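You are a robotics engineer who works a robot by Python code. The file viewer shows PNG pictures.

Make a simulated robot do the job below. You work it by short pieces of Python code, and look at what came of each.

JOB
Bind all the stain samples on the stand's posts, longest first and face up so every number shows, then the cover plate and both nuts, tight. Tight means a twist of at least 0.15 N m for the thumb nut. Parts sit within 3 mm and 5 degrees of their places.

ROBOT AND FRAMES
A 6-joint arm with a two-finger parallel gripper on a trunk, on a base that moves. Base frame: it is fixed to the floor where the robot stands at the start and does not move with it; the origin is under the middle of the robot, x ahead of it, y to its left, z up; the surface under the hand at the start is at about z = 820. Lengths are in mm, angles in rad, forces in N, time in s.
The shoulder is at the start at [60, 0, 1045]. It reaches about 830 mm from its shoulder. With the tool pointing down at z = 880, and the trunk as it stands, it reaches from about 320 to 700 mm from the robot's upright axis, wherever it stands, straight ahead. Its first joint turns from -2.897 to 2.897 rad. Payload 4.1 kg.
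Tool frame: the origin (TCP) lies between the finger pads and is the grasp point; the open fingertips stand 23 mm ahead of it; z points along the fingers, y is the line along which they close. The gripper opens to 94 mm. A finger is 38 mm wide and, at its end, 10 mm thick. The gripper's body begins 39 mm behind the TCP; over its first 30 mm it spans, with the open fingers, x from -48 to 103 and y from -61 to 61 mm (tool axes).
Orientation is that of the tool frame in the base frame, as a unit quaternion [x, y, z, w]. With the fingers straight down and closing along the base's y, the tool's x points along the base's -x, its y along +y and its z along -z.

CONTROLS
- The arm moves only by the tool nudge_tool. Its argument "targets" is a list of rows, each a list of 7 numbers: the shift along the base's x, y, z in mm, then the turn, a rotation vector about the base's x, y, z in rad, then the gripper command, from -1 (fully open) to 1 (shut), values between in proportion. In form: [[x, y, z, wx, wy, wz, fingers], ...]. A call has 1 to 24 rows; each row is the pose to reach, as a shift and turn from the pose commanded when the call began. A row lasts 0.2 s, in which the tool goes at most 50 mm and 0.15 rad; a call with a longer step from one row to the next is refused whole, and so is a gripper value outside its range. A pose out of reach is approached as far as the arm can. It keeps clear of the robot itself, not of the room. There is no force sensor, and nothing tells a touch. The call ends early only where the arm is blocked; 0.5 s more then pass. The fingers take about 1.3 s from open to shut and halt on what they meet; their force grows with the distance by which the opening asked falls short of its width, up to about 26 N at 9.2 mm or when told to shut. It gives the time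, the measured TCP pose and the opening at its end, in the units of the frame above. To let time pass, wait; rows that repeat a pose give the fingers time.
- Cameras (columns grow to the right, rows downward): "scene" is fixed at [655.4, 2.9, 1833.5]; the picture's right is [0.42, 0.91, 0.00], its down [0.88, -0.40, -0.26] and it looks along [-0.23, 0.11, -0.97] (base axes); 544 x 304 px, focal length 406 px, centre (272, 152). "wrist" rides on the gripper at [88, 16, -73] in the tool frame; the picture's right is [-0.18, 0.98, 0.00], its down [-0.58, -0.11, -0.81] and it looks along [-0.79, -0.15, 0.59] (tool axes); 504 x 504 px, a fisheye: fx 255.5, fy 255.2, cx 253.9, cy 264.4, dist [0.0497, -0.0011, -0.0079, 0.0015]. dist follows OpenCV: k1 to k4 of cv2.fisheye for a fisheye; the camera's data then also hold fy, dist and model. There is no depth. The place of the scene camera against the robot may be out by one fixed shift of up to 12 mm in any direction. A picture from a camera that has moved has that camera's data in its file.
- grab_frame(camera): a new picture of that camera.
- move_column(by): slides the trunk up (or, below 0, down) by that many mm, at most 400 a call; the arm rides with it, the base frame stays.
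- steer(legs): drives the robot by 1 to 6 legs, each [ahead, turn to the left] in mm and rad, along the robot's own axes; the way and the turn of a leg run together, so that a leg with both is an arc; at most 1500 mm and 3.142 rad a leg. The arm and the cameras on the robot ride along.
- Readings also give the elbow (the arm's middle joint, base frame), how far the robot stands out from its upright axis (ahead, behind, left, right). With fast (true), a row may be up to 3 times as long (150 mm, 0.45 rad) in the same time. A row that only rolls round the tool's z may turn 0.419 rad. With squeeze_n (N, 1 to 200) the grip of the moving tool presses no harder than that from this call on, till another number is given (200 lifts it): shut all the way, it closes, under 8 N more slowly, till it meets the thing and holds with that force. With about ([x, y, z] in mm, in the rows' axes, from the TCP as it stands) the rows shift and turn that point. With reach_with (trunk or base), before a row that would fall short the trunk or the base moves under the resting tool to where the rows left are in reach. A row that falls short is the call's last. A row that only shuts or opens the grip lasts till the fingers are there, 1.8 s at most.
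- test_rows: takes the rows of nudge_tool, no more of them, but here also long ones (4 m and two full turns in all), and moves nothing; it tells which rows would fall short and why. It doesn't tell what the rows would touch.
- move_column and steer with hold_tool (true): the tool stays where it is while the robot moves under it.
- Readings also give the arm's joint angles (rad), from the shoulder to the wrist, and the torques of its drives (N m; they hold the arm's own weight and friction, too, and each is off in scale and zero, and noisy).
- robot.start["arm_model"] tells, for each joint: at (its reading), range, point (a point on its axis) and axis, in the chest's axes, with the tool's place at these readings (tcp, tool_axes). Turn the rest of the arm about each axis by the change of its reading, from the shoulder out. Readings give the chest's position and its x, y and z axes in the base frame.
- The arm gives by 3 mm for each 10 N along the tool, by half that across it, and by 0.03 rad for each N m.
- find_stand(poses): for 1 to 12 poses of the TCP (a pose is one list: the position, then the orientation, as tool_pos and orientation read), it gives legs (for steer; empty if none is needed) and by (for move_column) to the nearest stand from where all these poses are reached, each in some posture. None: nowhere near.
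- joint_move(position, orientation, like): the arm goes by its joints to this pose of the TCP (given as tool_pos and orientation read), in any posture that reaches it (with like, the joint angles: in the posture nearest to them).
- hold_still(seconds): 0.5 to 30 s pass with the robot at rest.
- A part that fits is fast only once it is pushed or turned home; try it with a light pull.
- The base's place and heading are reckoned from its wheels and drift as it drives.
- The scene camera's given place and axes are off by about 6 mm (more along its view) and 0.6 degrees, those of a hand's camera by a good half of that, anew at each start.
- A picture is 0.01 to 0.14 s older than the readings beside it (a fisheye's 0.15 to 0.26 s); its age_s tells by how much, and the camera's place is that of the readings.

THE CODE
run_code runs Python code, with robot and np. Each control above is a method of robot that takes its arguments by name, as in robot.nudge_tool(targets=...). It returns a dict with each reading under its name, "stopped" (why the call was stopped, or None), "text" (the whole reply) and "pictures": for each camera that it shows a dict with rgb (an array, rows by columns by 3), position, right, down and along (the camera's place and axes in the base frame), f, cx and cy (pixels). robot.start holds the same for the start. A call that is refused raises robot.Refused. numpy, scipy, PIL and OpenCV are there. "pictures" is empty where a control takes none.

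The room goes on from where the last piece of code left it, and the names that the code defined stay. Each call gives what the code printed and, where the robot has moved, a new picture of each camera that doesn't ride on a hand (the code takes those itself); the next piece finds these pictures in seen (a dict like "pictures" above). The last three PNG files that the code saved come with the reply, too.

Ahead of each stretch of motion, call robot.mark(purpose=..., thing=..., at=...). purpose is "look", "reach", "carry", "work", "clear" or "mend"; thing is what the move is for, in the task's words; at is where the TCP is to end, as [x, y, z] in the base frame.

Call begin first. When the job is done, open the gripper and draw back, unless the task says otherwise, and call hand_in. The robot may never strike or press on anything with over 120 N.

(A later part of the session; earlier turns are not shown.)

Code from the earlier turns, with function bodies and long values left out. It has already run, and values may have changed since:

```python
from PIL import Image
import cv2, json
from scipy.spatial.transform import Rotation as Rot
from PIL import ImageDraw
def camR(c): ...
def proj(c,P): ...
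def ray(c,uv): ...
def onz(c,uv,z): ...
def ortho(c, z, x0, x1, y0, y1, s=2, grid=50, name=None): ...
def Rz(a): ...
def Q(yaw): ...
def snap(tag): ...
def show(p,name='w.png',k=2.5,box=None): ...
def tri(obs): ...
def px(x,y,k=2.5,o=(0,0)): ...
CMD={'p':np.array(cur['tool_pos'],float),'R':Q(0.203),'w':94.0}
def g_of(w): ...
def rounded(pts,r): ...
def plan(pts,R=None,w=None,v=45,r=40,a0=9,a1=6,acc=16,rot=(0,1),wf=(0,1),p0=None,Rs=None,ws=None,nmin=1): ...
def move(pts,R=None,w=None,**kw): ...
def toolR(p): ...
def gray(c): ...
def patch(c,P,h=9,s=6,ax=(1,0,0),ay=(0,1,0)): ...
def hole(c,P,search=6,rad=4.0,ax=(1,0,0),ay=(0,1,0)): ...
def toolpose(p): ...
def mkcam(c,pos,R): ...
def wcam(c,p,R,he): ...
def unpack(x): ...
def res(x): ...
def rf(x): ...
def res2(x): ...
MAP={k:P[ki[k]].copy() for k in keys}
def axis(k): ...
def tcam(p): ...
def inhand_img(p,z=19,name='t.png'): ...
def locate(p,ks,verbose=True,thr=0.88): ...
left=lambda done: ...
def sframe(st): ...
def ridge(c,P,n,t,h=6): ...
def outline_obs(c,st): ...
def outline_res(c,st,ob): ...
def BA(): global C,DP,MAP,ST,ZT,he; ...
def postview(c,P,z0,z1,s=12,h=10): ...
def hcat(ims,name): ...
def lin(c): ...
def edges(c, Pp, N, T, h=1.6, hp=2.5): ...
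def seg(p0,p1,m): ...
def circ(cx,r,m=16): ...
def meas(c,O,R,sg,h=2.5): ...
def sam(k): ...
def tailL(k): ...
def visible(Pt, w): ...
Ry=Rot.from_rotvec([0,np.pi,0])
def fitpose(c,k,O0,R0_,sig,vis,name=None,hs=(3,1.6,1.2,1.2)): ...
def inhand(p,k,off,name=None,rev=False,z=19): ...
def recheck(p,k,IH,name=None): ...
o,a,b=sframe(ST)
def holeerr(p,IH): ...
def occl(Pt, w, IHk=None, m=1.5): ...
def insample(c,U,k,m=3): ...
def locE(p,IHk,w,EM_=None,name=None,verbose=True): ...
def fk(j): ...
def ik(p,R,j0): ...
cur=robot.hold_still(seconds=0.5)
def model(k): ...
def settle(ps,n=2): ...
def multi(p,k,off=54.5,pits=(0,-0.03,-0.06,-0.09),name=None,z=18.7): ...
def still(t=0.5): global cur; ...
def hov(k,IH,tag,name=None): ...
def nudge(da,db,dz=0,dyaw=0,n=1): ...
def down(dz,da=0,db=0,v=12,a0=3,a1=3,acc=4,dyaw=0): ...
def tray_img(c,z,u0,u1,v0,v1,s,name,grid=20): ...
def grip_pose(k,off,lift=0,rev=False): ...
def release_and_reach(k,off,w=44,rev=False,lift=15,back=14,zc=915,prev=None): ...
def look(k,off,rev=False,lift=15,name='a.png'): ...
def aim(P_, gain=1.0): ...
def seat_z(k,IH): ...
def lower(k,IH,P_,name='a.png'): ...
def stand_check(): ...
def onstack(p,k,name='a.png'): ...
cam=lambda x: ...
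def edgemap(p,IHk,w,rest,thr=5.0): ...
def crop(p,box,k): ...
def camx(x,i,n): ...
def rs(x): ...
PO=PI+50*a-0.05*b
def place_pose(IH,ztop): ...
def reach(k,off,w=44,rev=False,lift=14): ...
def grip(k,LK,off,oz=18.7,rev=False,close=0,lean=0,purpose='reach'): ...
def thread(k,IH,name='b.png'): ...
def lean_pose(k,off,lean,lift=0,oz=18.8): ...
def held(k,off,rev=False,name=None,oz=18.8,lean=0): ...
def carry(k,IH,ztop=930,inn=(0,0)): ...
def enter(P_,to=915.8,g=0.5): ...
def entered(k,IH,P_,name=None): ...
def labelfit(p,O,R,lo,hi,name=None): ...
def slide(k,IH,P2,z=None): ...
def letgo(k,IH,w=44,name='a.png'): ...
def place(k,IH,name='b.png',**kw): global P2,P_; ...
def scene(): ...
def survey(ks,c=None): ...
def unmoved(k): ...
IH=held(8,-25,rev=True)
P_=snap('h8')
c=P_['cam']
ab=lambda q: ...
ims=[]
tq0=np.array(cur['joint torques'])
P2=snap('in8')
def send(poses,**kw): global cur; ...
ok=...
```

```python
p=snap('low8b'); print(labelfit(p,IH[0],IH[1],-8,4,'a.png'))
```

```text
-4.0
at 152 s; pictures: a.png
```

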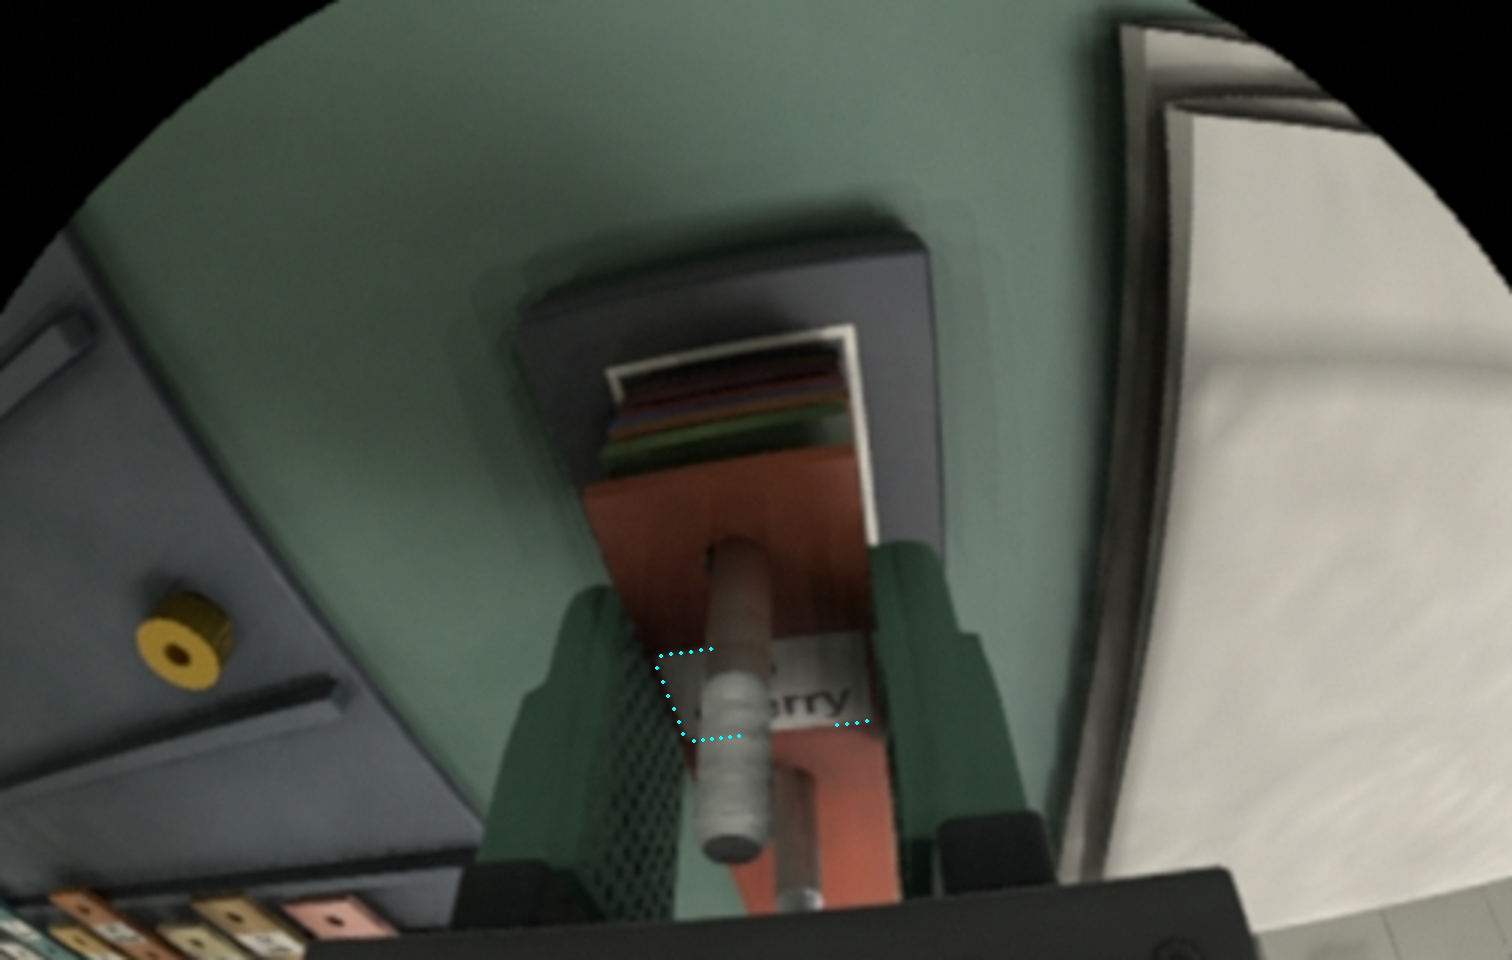

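```python
ok=letgo(8,IH,name='b.png'); print(ok)
if ok and unmoved(9):
    p=CMD['p'].copy(); Rs=CMD['R']; pg,Rg=grip_pose(9,-25,14); pg=pg-[0.8,0.3,0.6]
    ps=plan([(p[0],p[1],985),pg+[0,0,70],pg],r=[28,50],a0=10,a1=4,acc=10,v=36); n=len(ps)
    dR=(Rg*(Rz(np.pi)*Rs).inv()).as_rotvec(); i0=[i for i,q in enumerate(ps) if q[0][2]>950][0]
    f=np.clip((np.arange(n)-i0)/(n-3-i0),0,1); f=0.5*f+0.5*(f*f*(3-2*f)); print(n,i0,np.diff(f).max()*np.pi)
    robot.mark(purpose='reach',thing='stain sample 9',at=pg.tolist())
    send([(q,Rot.from_rotvec(dR*x_)*Rz(np.pi*x_)*Rs,44) for (q,_,_),x_ in zip(ps,f)],fast=True); LK=look(9,-25); print(cur['joint angles'])
```

```text
t 152.4 rows 1 cmd [591.5 -37.4 888.5] err [ 1.1 -1.   1.6] [ 0.    -0.003  0.002] w 43.9 stopped None
settled by 2.0 expected 1.7
True
survey 9 [([-0.2, -0.0], 0.94), ([-0.1, 0.1], 0.97)]
21 3 0.261566677232217
t 157.6 rows 21 cmd [371.6 400.6 870.2] err [-1.5 -1.8  1.5] [ 0.002 -0.004 -0.001] w 43.9 stopped None
seen 9 [22.96  0.63 32.43] [0.0009 0.0097 0.0015] n 109 res 0.14 expected [23.2  0.5 33. ] [ 0.0005  0.0039 -0.0031]
[-0.773, 0.623, 0.0, 1.796, -0.003, 0.719, 0.764]
at 158 s; pictures: scene, b.png, a.png
```

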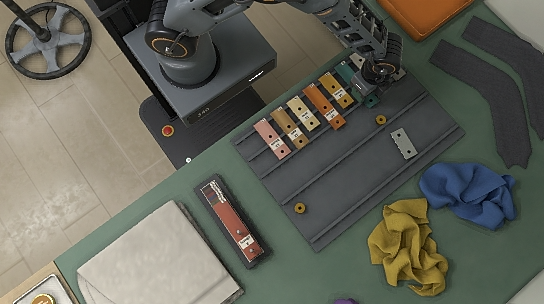

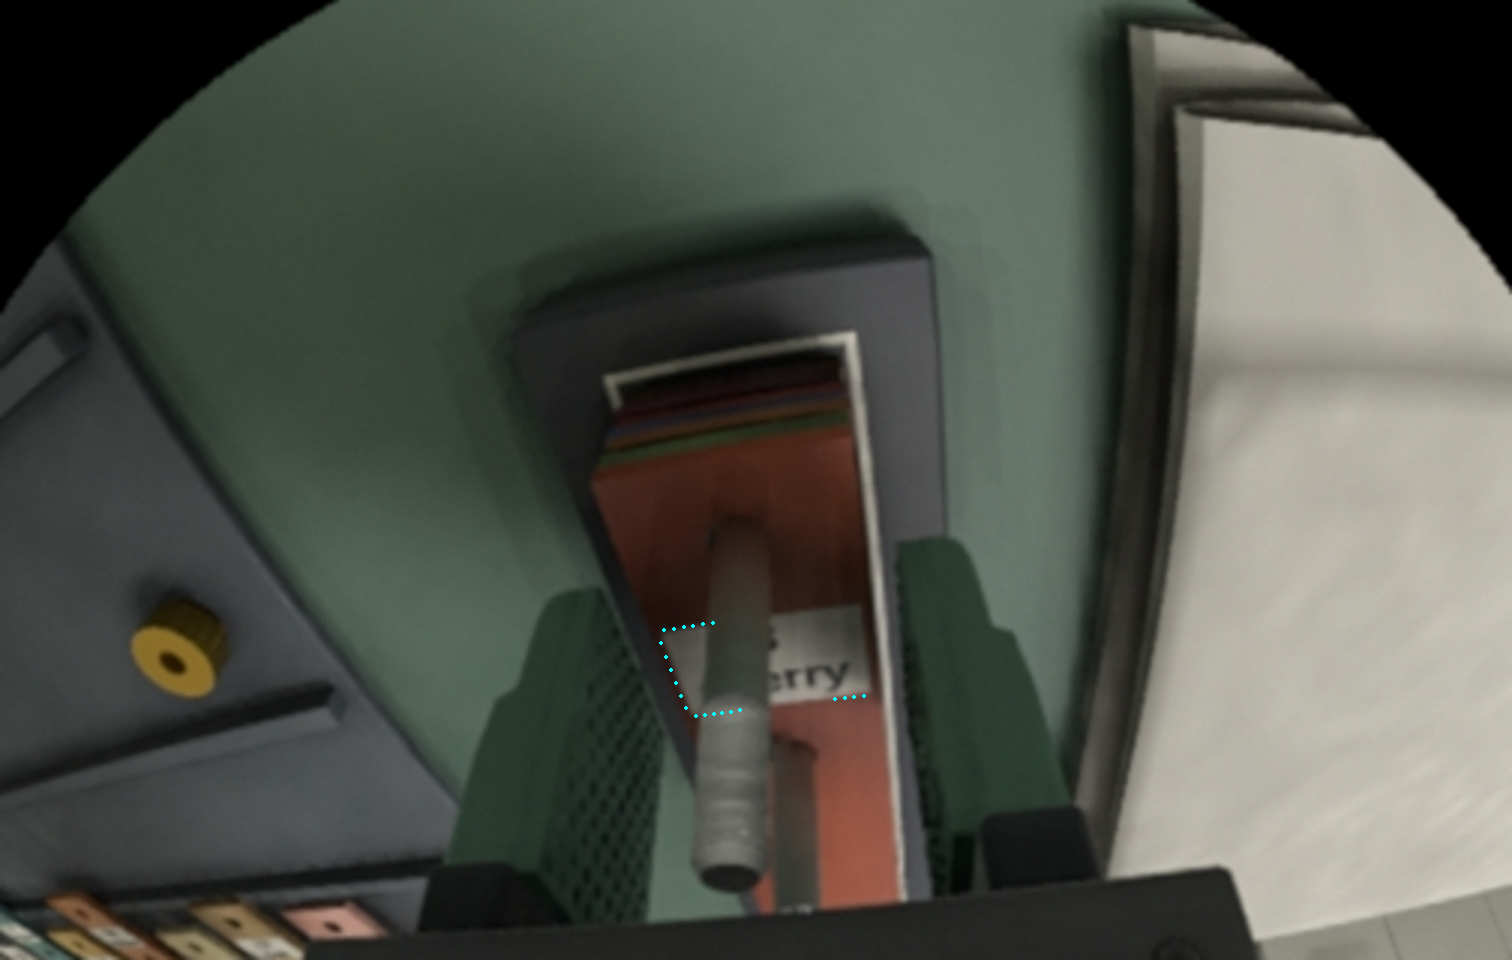

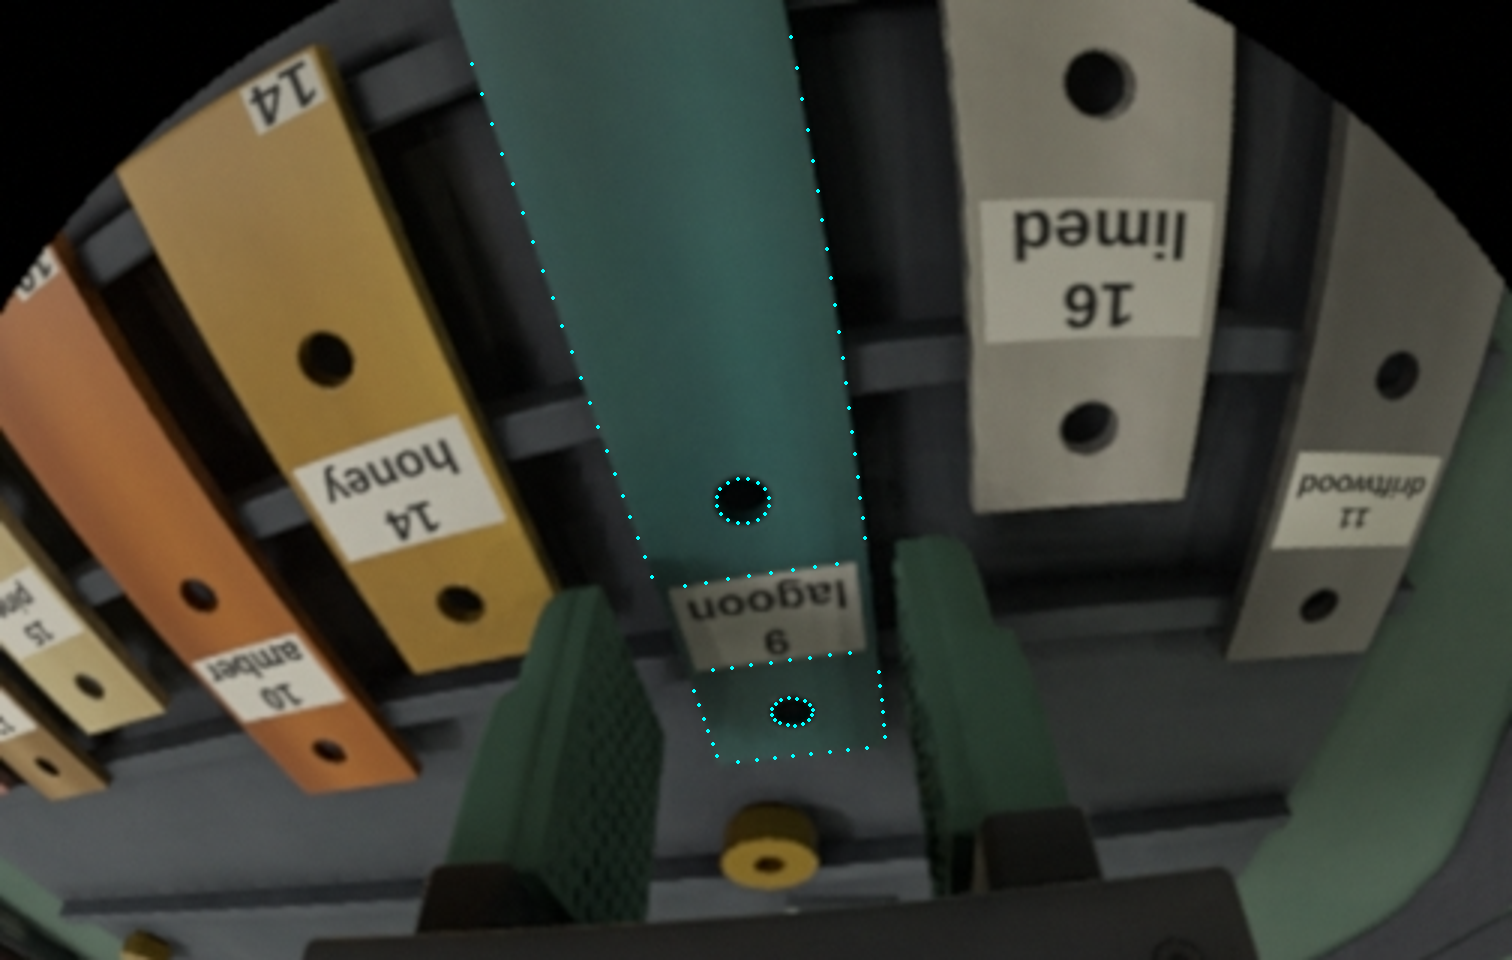

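```python
def slide(k,IH,P2,z=None):
    z=max(seat_z(k,IH)-0.6,886.5) if z is None else z; e=P2['e'].mean(0); p0=CMD['p'].copy(); tg=p0-0.6*e[0]*a-0.6*e[1]*b-0.2*a
    robot.mark(purpose='carry',thing='stain sample %d'%k if k<17 else 'cover plate',at=[tg[0],tg[1],z])
    send(plan([(tg[0],tg[1],z)],v=7,a0=2,a1=2.5,acc=2,p0=tg))
    p=snap('low%d'%k); slip=labelfit(p,IH[0],IH[1],-10,4); ez=cur['tool_pos'][2]-z; print('slip in fingers',slip,'z err',round(ez,1),cur['joint torques'])
    return -6<slip<1.6 and ez<2.6
def cycle(k,nxt=True):
    global IH,LK
    assert np.abs(LK[0][:2]-(25,0.2)).max()<4.5
    grip(k,LK,-25); assert 33.5<cur['gripper_width']<36
    IH=held(k,-25); carry(k,IH); ok=place(k,IH); print('placed',k,ok)
    if ok and nxt and unmoved(k+1): reach(k+1,-25); LK=look(k+1,-25); return True
    return False
cycle(9)
```

```text
t 159.6 rows 4 cmd [372.8 401.3 856.6] err [-1.2 -1.4  1.8] [-0.001 -0.001  0.001] w 34.9 stopped None
held 9 [25.2   0.98 19.22] [ 0.0005 -0.0015  0.0023] n 96 res 0.14
t 163.9 rows 20 cmd [591.3 -39.3 950. ] err [ 0.3 -1.4  1. ] [0.001 0.001 0.006] w 35.0 stopped None
locE 3679 med 0.13 px d [ 0.2614 -0.2175 -1.7677  0.0013 -0.0002 -0.0019] act-cmd [ 0.97 -1.14 -0.53] [0.0027 0.0001 0.0031]
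holes [[0.04, -0.27, 930.24], [0.04, -0.17, 930.3]] j [0.323, 0.532, 0.0, 1.663, 0.002, 0.948, -0.307] tq [-0.86, -16.13, 0.09, -7.55, 0.07, 0.06, 0.07]
corr -0.03 0.1 dz 10.5
t 165.9 rows 6 cmd [591.3 -39.2 939.5] err [-0.8  0.2  1. ] [0.001 0.001 0.006] w 35.0 stopped None
locE 3434 med 0.19 px d [ 0.9768 -0.6676 -1.6543  0.      0.0024 -0.    ] act-cmd [ 0.24 -0.57 -0.68] [0.0016 0.0025 0.0033]
holes [[-0.64, 0.5, 919.69], [-0.64, 0.61, 919.62]] j [0.321, 0.546, 0.0, 1.676, 0.002, 0.92, -0.307] tq [-0.58, -15.93, 0.33, -7.13, 0.03, 0.02, 0.05]
torque change [ 0.28  0.2   0.24  0.42 -0.04 -0.04 -0.02] free True
t 168.8 rows 10 cmd [591.5 -39.5 892. ] err [ 1.2  0.4 -0.9] [-0.001  0.001  0.006] w 35.0 stopped None
slip in fingers 0.0 z err -0.9 [-0.93, -15.96, 0.29, -7.23, 0.03, -0.09, 0.08]
t 169.6 rows 1 cmd [591.5 -39.5 892. ] err [ 1.3  0.5 -1. ] [-0.001  0.001  0.006] w 43.9 stopped None
settled by 0.5 expected 0.7
placed 9 True
survey 10 [([-0.1, 0.1], 0.97), ([-0.0, 0.2], 0.95)]
t 173.4 rows 14 cmd [386.7 293.2 870.7] err [ 0.6 -1.1 -0.8] [ 0.    -0.002  0.001] w 43.9 stopped None
seen 10 [25.3   0.93 31.6 ] [ 0.0002  0.0037 -0.0003] n 109 res 0.15 expected [25.   1.1 31.8] [-0.0008  0.0017 -0.0009]
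at 174 s; pictures: scene, b.png, a.png
```

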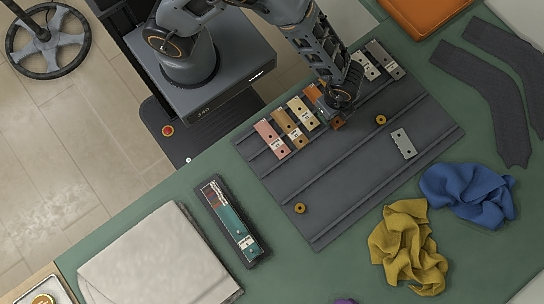

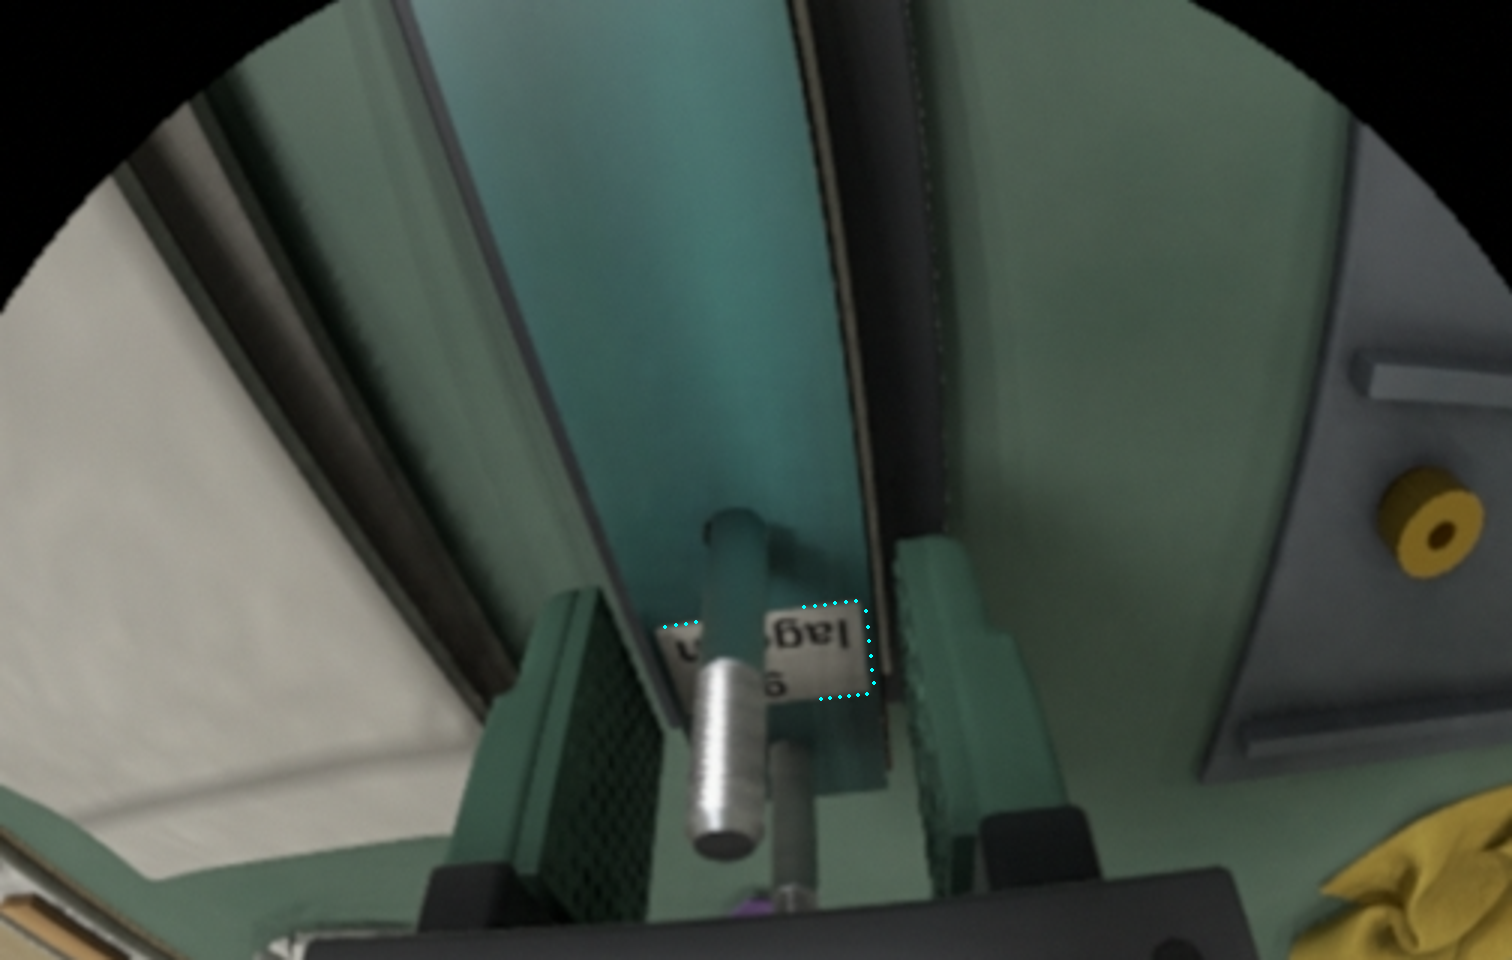

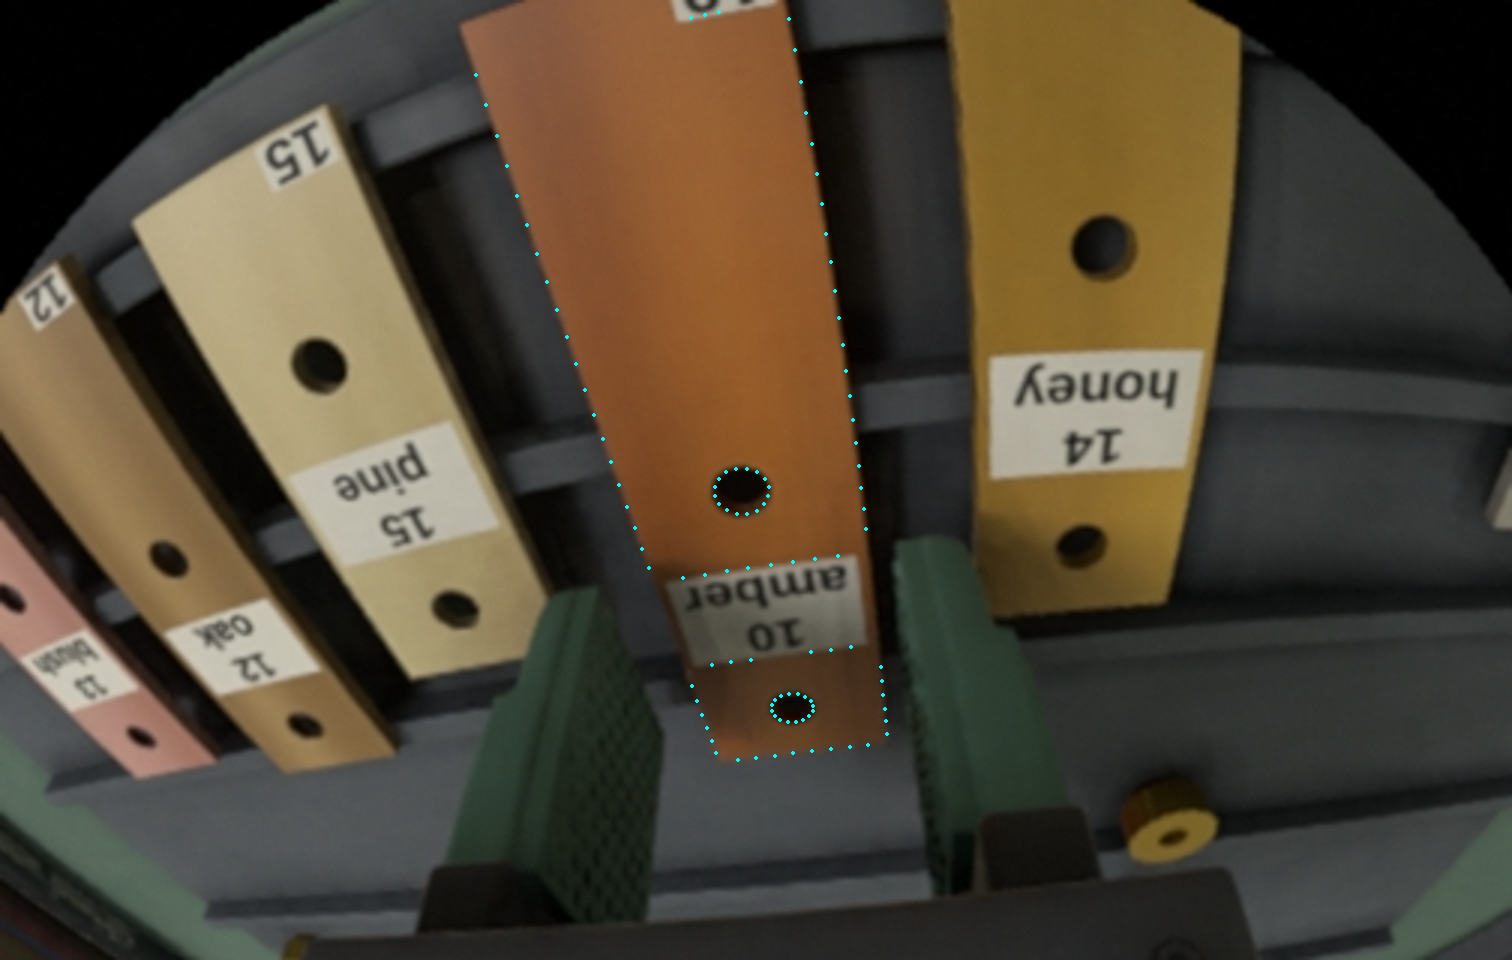

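```python
def centred(IH):
    O,R=IH; rv=(R*Ry.inv()).as_rotvec(); return np.array([O[0],0.22,O[2]]),Rot.from_rotvec([0,rv[1],0.0005])*Ry
def cycle(k,nxt=True):
    global IH,LK
    assert np.abs(LK[0][:2]-(25,0.2)).max()<4.5
    grip(k,LK,-25); assert 33.5<cur['gripper_width']<36
    IH=centred(held(k,-25)); carry(k,IH); ok=place(k,IH); print('placed',k,ok)
    if ok and nxt and unmoved(k+1): reach(k+1,-25); LK=look(k+1,-25); return True
    return False
cycle(10) and cycle(11)
```

```text
t 175.6 rows 4 cmd [386.5 293.6 857.2] err [-0.5 -0.3  1.4] [ 0.003 -0.004  0.   ] w 34.7 stopped None
held 10 [24.3   0.32 18.91] [0.0014 0.0002 0.0018] n 99 res 0.15
t 179.5 rows 18 cmd [590.3 -38.7 949.7] err [0.7 0.2 0.5] [-0.    -0.005 -0.   ] w 34.7 stopped None
locE 3756 med 0.10 px d [ 0.7364 -0.5425 -1.2279  0.0007  0.0011  0.0005] act-cmd [ 1.32  0.08 -1.07] [ 0.0007 -0.0027  0.0007]
holes [[0.66, 0.88, 929.64], [0.66, 0.87, 929.82]] j [0.318, 0.529, 0.0, 1.672, 0.0, 0.937, -0.298] tq [-0.73, -15.9, 0.42, -7.46, 0.1, 0.08, 0.09]
corr -0.36 -0.43 dz 9.9
t 181.5 rows 6 cmd [590.  -39.2 939.8] err [ 0.7 -1.8  0.6] [-0.    -0.005 -0.   ] w 34.7 stopped None
locE 3495 med 0.20 px d [ 0.2637 -0.1321 -1.6642 -0.0011  0.0035  0.0016] act-cmd [ 1.36 -1.15 -0.84] [-0.0004 -0.0007  0.0009]
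holes [[0.07, -0.79, 919.99], [0.07, -0.8, 920.07]] j [0.323, 0.545, 0.0, 1.681, 0.0, 0.913, -0.302] tq [-0.89, -15.71, 0.54, -7.46, 0.08, 0.01, 0.03]
torque change [-0.16  0.19  0.12  0.   -0.02 -0.07 -0.06] free True
t 184.2 rows 9 cmd [589.7 -38.8 895.9] err [ 1.4 -0.4 -0.6] [-0.001 -0.003 -0.   ] w 34.7 stopped None
slip in fingers -3.5 z err -0.6 [-0.19, -16.84, 0.29, -6.67, 0.07, 0.07, 0.04]
t 184.9 rows 1 cmd [589.7 -38.8 895.9] err [-1.3 -0.   0. ] [-0.    -0.005 -0.   ] w 43.9 stopped None
settled by 1.5 expected 0.9
placed 10 True
survey 11 [([-0.2, 0.4], 0.94), ([-0.2, -0.4], 0.95)]
t 189.6 rows 19 cmd [333.  503.4 870.8] err [-0.1  0.3  2.7] [ 0.    -0.004  0.003] w 43.9 stopped None
seen 11 [23.51  0.53 33.78] [-0.0023  0.0057  0.0052] n 124 res 0.13 expected [24.   0.5 35.2] [-0.0018  0.002   0.0027]
t 192.2 rows 4 cmd [334.  503.9 856.6] err [-0.  -1.   0.6] [0.    0.004 0.   ] w 34.7 stopped None
held 11 [25.99  0.22 17.62] [-0.0011 -0.004   0.0005] n 111 res 0.14
t 196.9 rows 22 cmd [592.  -38.4 948.3] err [ 0.5 -0.7 -0.7] [ 0.004 -0.003  0.002] w 34.7 stopped None
locE 3640 med 0.12 px d [ 0.677  -0.9994 -1.0159 -0.0004  0.0004  0.0004] act-cmd [ 1.23 -0.84 -1.8 ] [ 0.0037 -0.0011  0.0003]
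holes [[0.38, 0.05, 928.94], [0.38, 0.02, 929.06]] j [0.319, 0.539, 0.0, 1.662, 0.002, 0.942, -0.302] tq [-0.65, -15.88, 0.3, -7.13, 0.08, 0.08, 0.06]
corr -0.21 -0.04 dz 9.2
t 198.9 rows 6 cmd [591.8 -38.5 939.1] err [ 1.  -1.   0.4] [ 0.003  0.001 -0.   ] w 34.7 stopped None
locE 3385 med 0.19 px d [ 0.6088 -0.1387 -0.9046 -0.0009  0.0031  0.0013] act-cmd [ 1.71 -1.46 -0.79] [0.0026 0.0027 0.0001]
holes [[0.46, -0.68, 920.84], [0.46, -0.72, 920.78]] j [0.321, 0.555, 0.0, 1.663, 0.002, 0.927, -0.302] tq [-0.93, -15.96, 0.54, -8.14, 0.13, -0.45, 0.1]
torque change [-0.28 -0.08  0.24 -1.01  0.05 -0.53  0.04] free True
t 201.3 rows 8 cmd [591.2 -38.1 899.9] err [ 0.3 -0.8  2.3] [ 0.002 -0.005  0.002] w 34.7 stopped None
slip in fingers -0.5 z err 2.3 [-1.8, -15.82, 0.21, -6.61, 0.48, 0.03, 0.16]
t 202.1 rows 1 cmd [591.2 -38.1 899.9] err [ 0.3 -0.3  2.1] [ 0.002 -0.003  0.002] w 43.8 stopped None
settled by 5.0 expected 2.3
placed 11 True
survey 12 [([0.1, -0.1], 0.95), ([-0.1, -0.2], 0.96)]
t 205.4 rows 12 cmd [394.  184.  870.8] err [ 3.1 -1.  -0.2] [ 0.002  0.    -0.001] w 43.8 stopped None
seen 12 [27.03  2.53 31.65] [ 0.0039 -0.0013 -0.0012] n 120 res 0.20 expected [27.2  1.7 32.3] [ 0.0007  0.0019 -0.0012]
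at 206 s; pictures: scene, b.png, a.png
```

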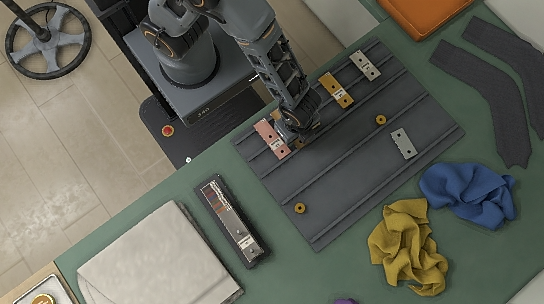

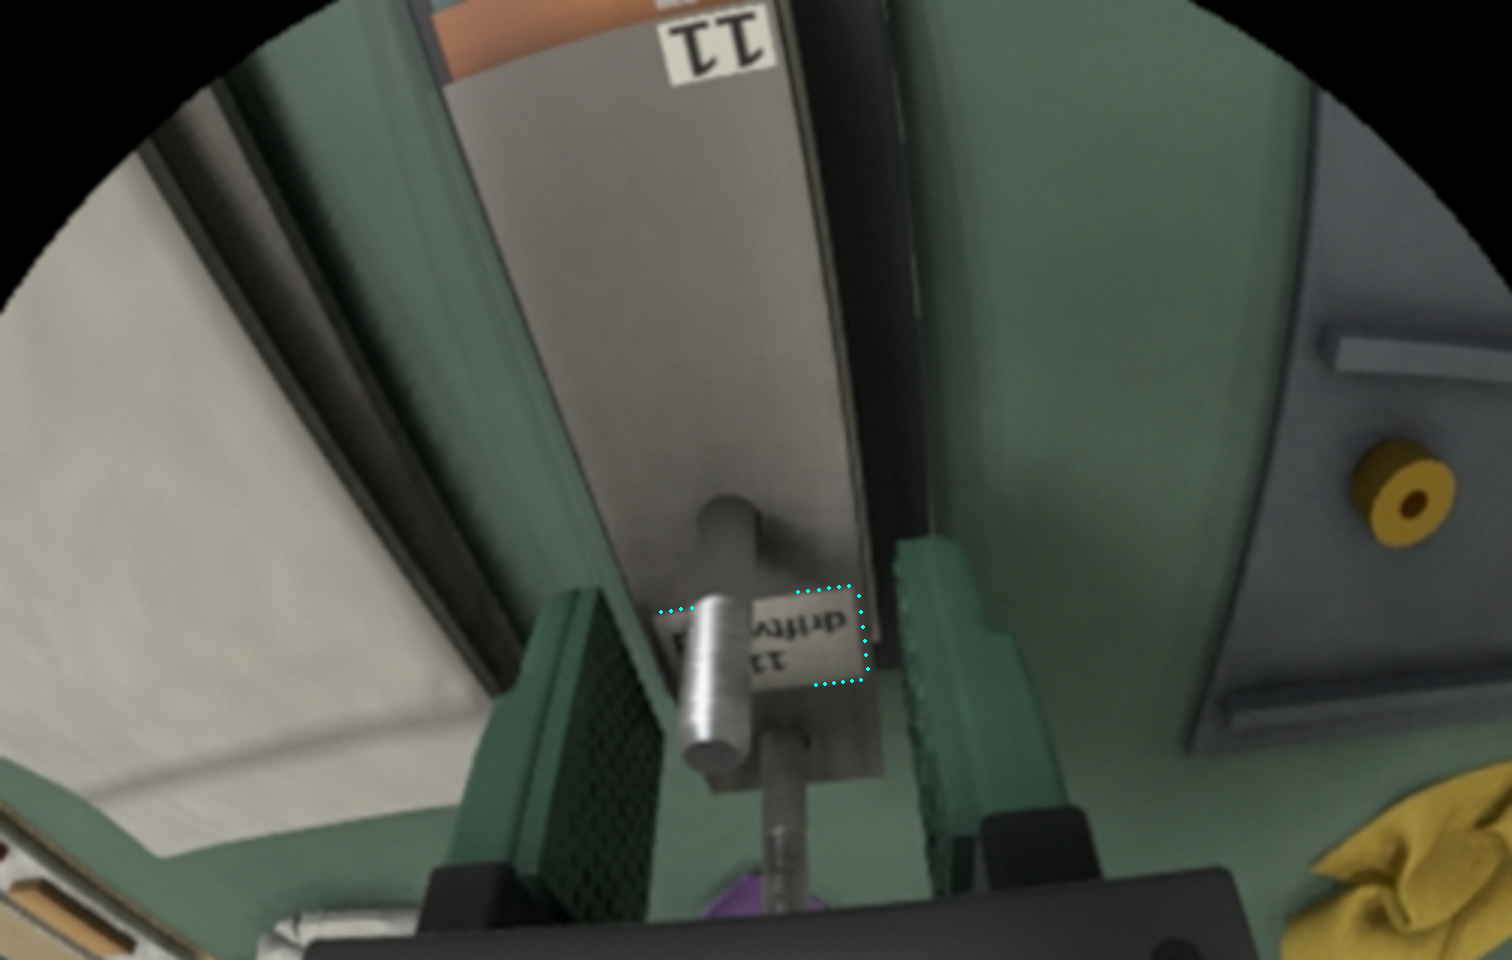

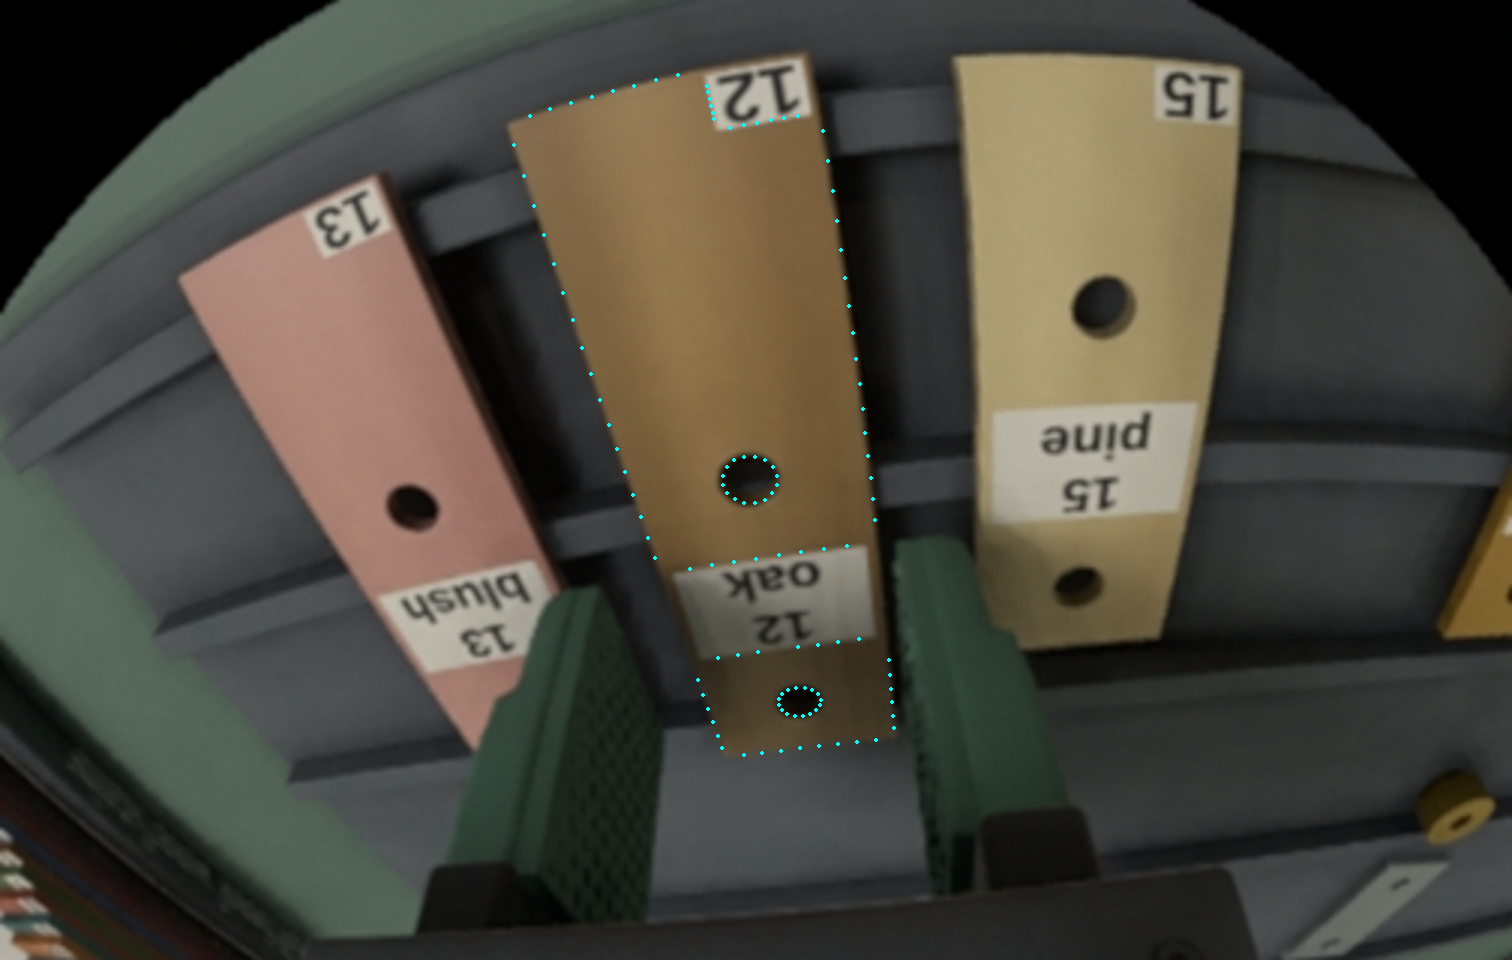

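```python
cycle(12) and cycle(13)
```

```text
t 207.6 rows 4 cmd [392.8 185.6 857.5] err [1.1 0.  0.4] [-0.002  0.003 -0.002] w 34.7 stopped None
held 12 [24.6   0.16 19.26] [ 0.0015 -0.0034 -0.0004] n 106 res 0.14
t 211.1 rows 16 cmd [590.6 -38.6 950. ] err [-1.6 -1.7  0.9] [-0.001  0.003  0.006] w 34.7 stopped None
locE 3691 med 0.12 px d [ 1.2982 -0.1937 -1.9171  0.0001 -0.0005 -0.0005] act-cmd [-0.14 -1.03 -0.69] [-0.001   0.0023  0.0043]
holes [[-1.08, -0.05, 930.15], [-1.08, 0.11, 930.06]] j [0.319, 0.529, 0.0, 1.669, -0.005, 0.948, -0.3] tq [-0.82, -16.12, 0.33, -7.47, 0.08, 0.06, 0.08]
corr 0.56 0.0 dz 10.3
t 213.1 rows 6 cmd [591.2 -38.5 939.7] err [-0.4 -0.5  2.1] [-0.001  0.003  0.006] w 34.7 stopped None
locE 3446 med 0.17 px d [ 0.3238 -1.0618 -1.8557 -0.0015  0.0025 -0.0004] act-cmd [ 0.92 -1.15  0.09] [-0.0021  0.0062  0.004 ]
holes [[0.42, -0.36, 920.73], [0.42, -0.21, 920.44]] j [0.319, 0.552, 0.0, 1.667, -0.005, 0.93, -0.3] tq [-0.94, -15.97, 0.23, -7.85, 0.11, -0.4, 0.07]
torque change [-0.12  0.15 -0.1  -0.38  0.03 -0.46 -0.01] free True
t 215.5 rows 8 cmd [590.7 -38.5 904. ] err [ 0.7 -1.  -0.7] [-0.001  0.001  0.006] w 34.7 stopped None
slip in fingers -4.5 z err -0.7 [-0.22, -16.29, 0.26, -6.88, 0.05, -0.01, 0.03]
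t 216.5 rows 1 cmd [590.7 -38.5 904. ] err [ 0.5 -1.1 -0.6] [-0.001  0.001  0.006] w 43.8 stopped None
settled by 1.5 expected 0.7
placed 12 True
survey 13 [([0.1, 0.0], 0.98), ([0.2, 0.2], 0.97)]
t 219.6 rows 11 cmd [397.8 129.4 870.6] err [ 1.9  1.2 -0.8] [ 0.    -0.004  0.003] w 43.8 stopped None
seen 13 [27.17  2.1  31.51] [ 0.0061 -0.0012 -0.0013] n 112 res 0.18 expected [26.9  0.4 32. ] [0.0005 0.0066 0.0003]
t 222.3 rows 4 cmd [396.2 131.1 857.4] err [ 1.2 -0.8  1.9] [ 0.    -0.003  0.001] w 34.9 stopped None
held 13 [24.06  0.21 19.03] [ 0.0015  0.0009 -0.001 ] n 99 res 0.21
t 225.6 rows 15 cmd [590.  -38.8 949.9] err [-1.3  0.9  0.1] [ 0.003 -0.002  0.004] w 34.9 stopped None
locE 3706 med 0.11 px d [ 0.8966 -0.7995 -1.7795  0.      0.0019 -0.0005] act-cmd [ 0.6  -0.29 -1.82] [ 0.002  -0.0014  0.0042]
holes [[-0.13, 0.58, 928.91], [-0.13, 0.74, 929.04]] j [0.319, 0.527, 0.0, 1.676, 0.002, 0.934, -0.305] tq [-0.61, -15.48, 0.31, -7.73, 0.09, 0.04, 0.07]
corr 0.04 -0.33 dz 9.2
t 227.6 rows 6 cmd [590.1 -39.1 940.7] err [ 1.  -0.4  0.4] [ 0.003 -0.002  0.004] w 34.9 stopped None
locE 3467 med 0.18 px d [ 0.742  -0.8123 -1.4262 -0.0019  0.0028  0.0002] act-cmd [ 1.24 -0.7  -0.67] [0.0012 0.0022 0.0042]
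holes [[0.39, -0.27, 920.98], [0.39, -0.11, 920.93]] j [0.321, 0.545, 0.0, 1.676, 0.002, 0.92, -0.307] tq [-0.67, -15.99, 0.43, -8.29, 0.08, -0.46, 0.06]
torque change [-0.06 -0.51  0.12 -0.56 -0.01 -0.5  -0.01] free True
t 230.0 rows 8 cmd [589.7 -39.1 907.9] err [ 0.3 -0.6  0.8] [ 0.003 -0.002  0.004] w 34.9 stopped None
slip in fingers -4.0 z err 0.8 [0.14, -16.34, 0.48, -7.7, -0.1, -0.12, 0.06]
t 230.8 rows 1 cmd [589.7 -39.1 907.9] err [ 0.3 -0.8  0.8] [ 0.005 -0.002  0.002] w 44.1 stopped None
settled by 2.0 expected 0.7
placed 13 True
survey 14 [([0.1, 0.2], 0.97), ([0.1, 0.1], 0.97)]
t 234.6 rows 15 cmd [343.9 339.3 870.7] err [ 2.5 -2.6  1.1] [-0.006  0.003 -0.   ] w 44.1 stopped None
seen 14 [26.63  3.82 32.97] [-0.0007 -0.0097 -0.0012] n 112 res 0.15 expected [26.1  3.7 33.9] [-0.0022 -0.0055 -0.0014]
at 235 s; pictures: scene, b.png, a.png
```

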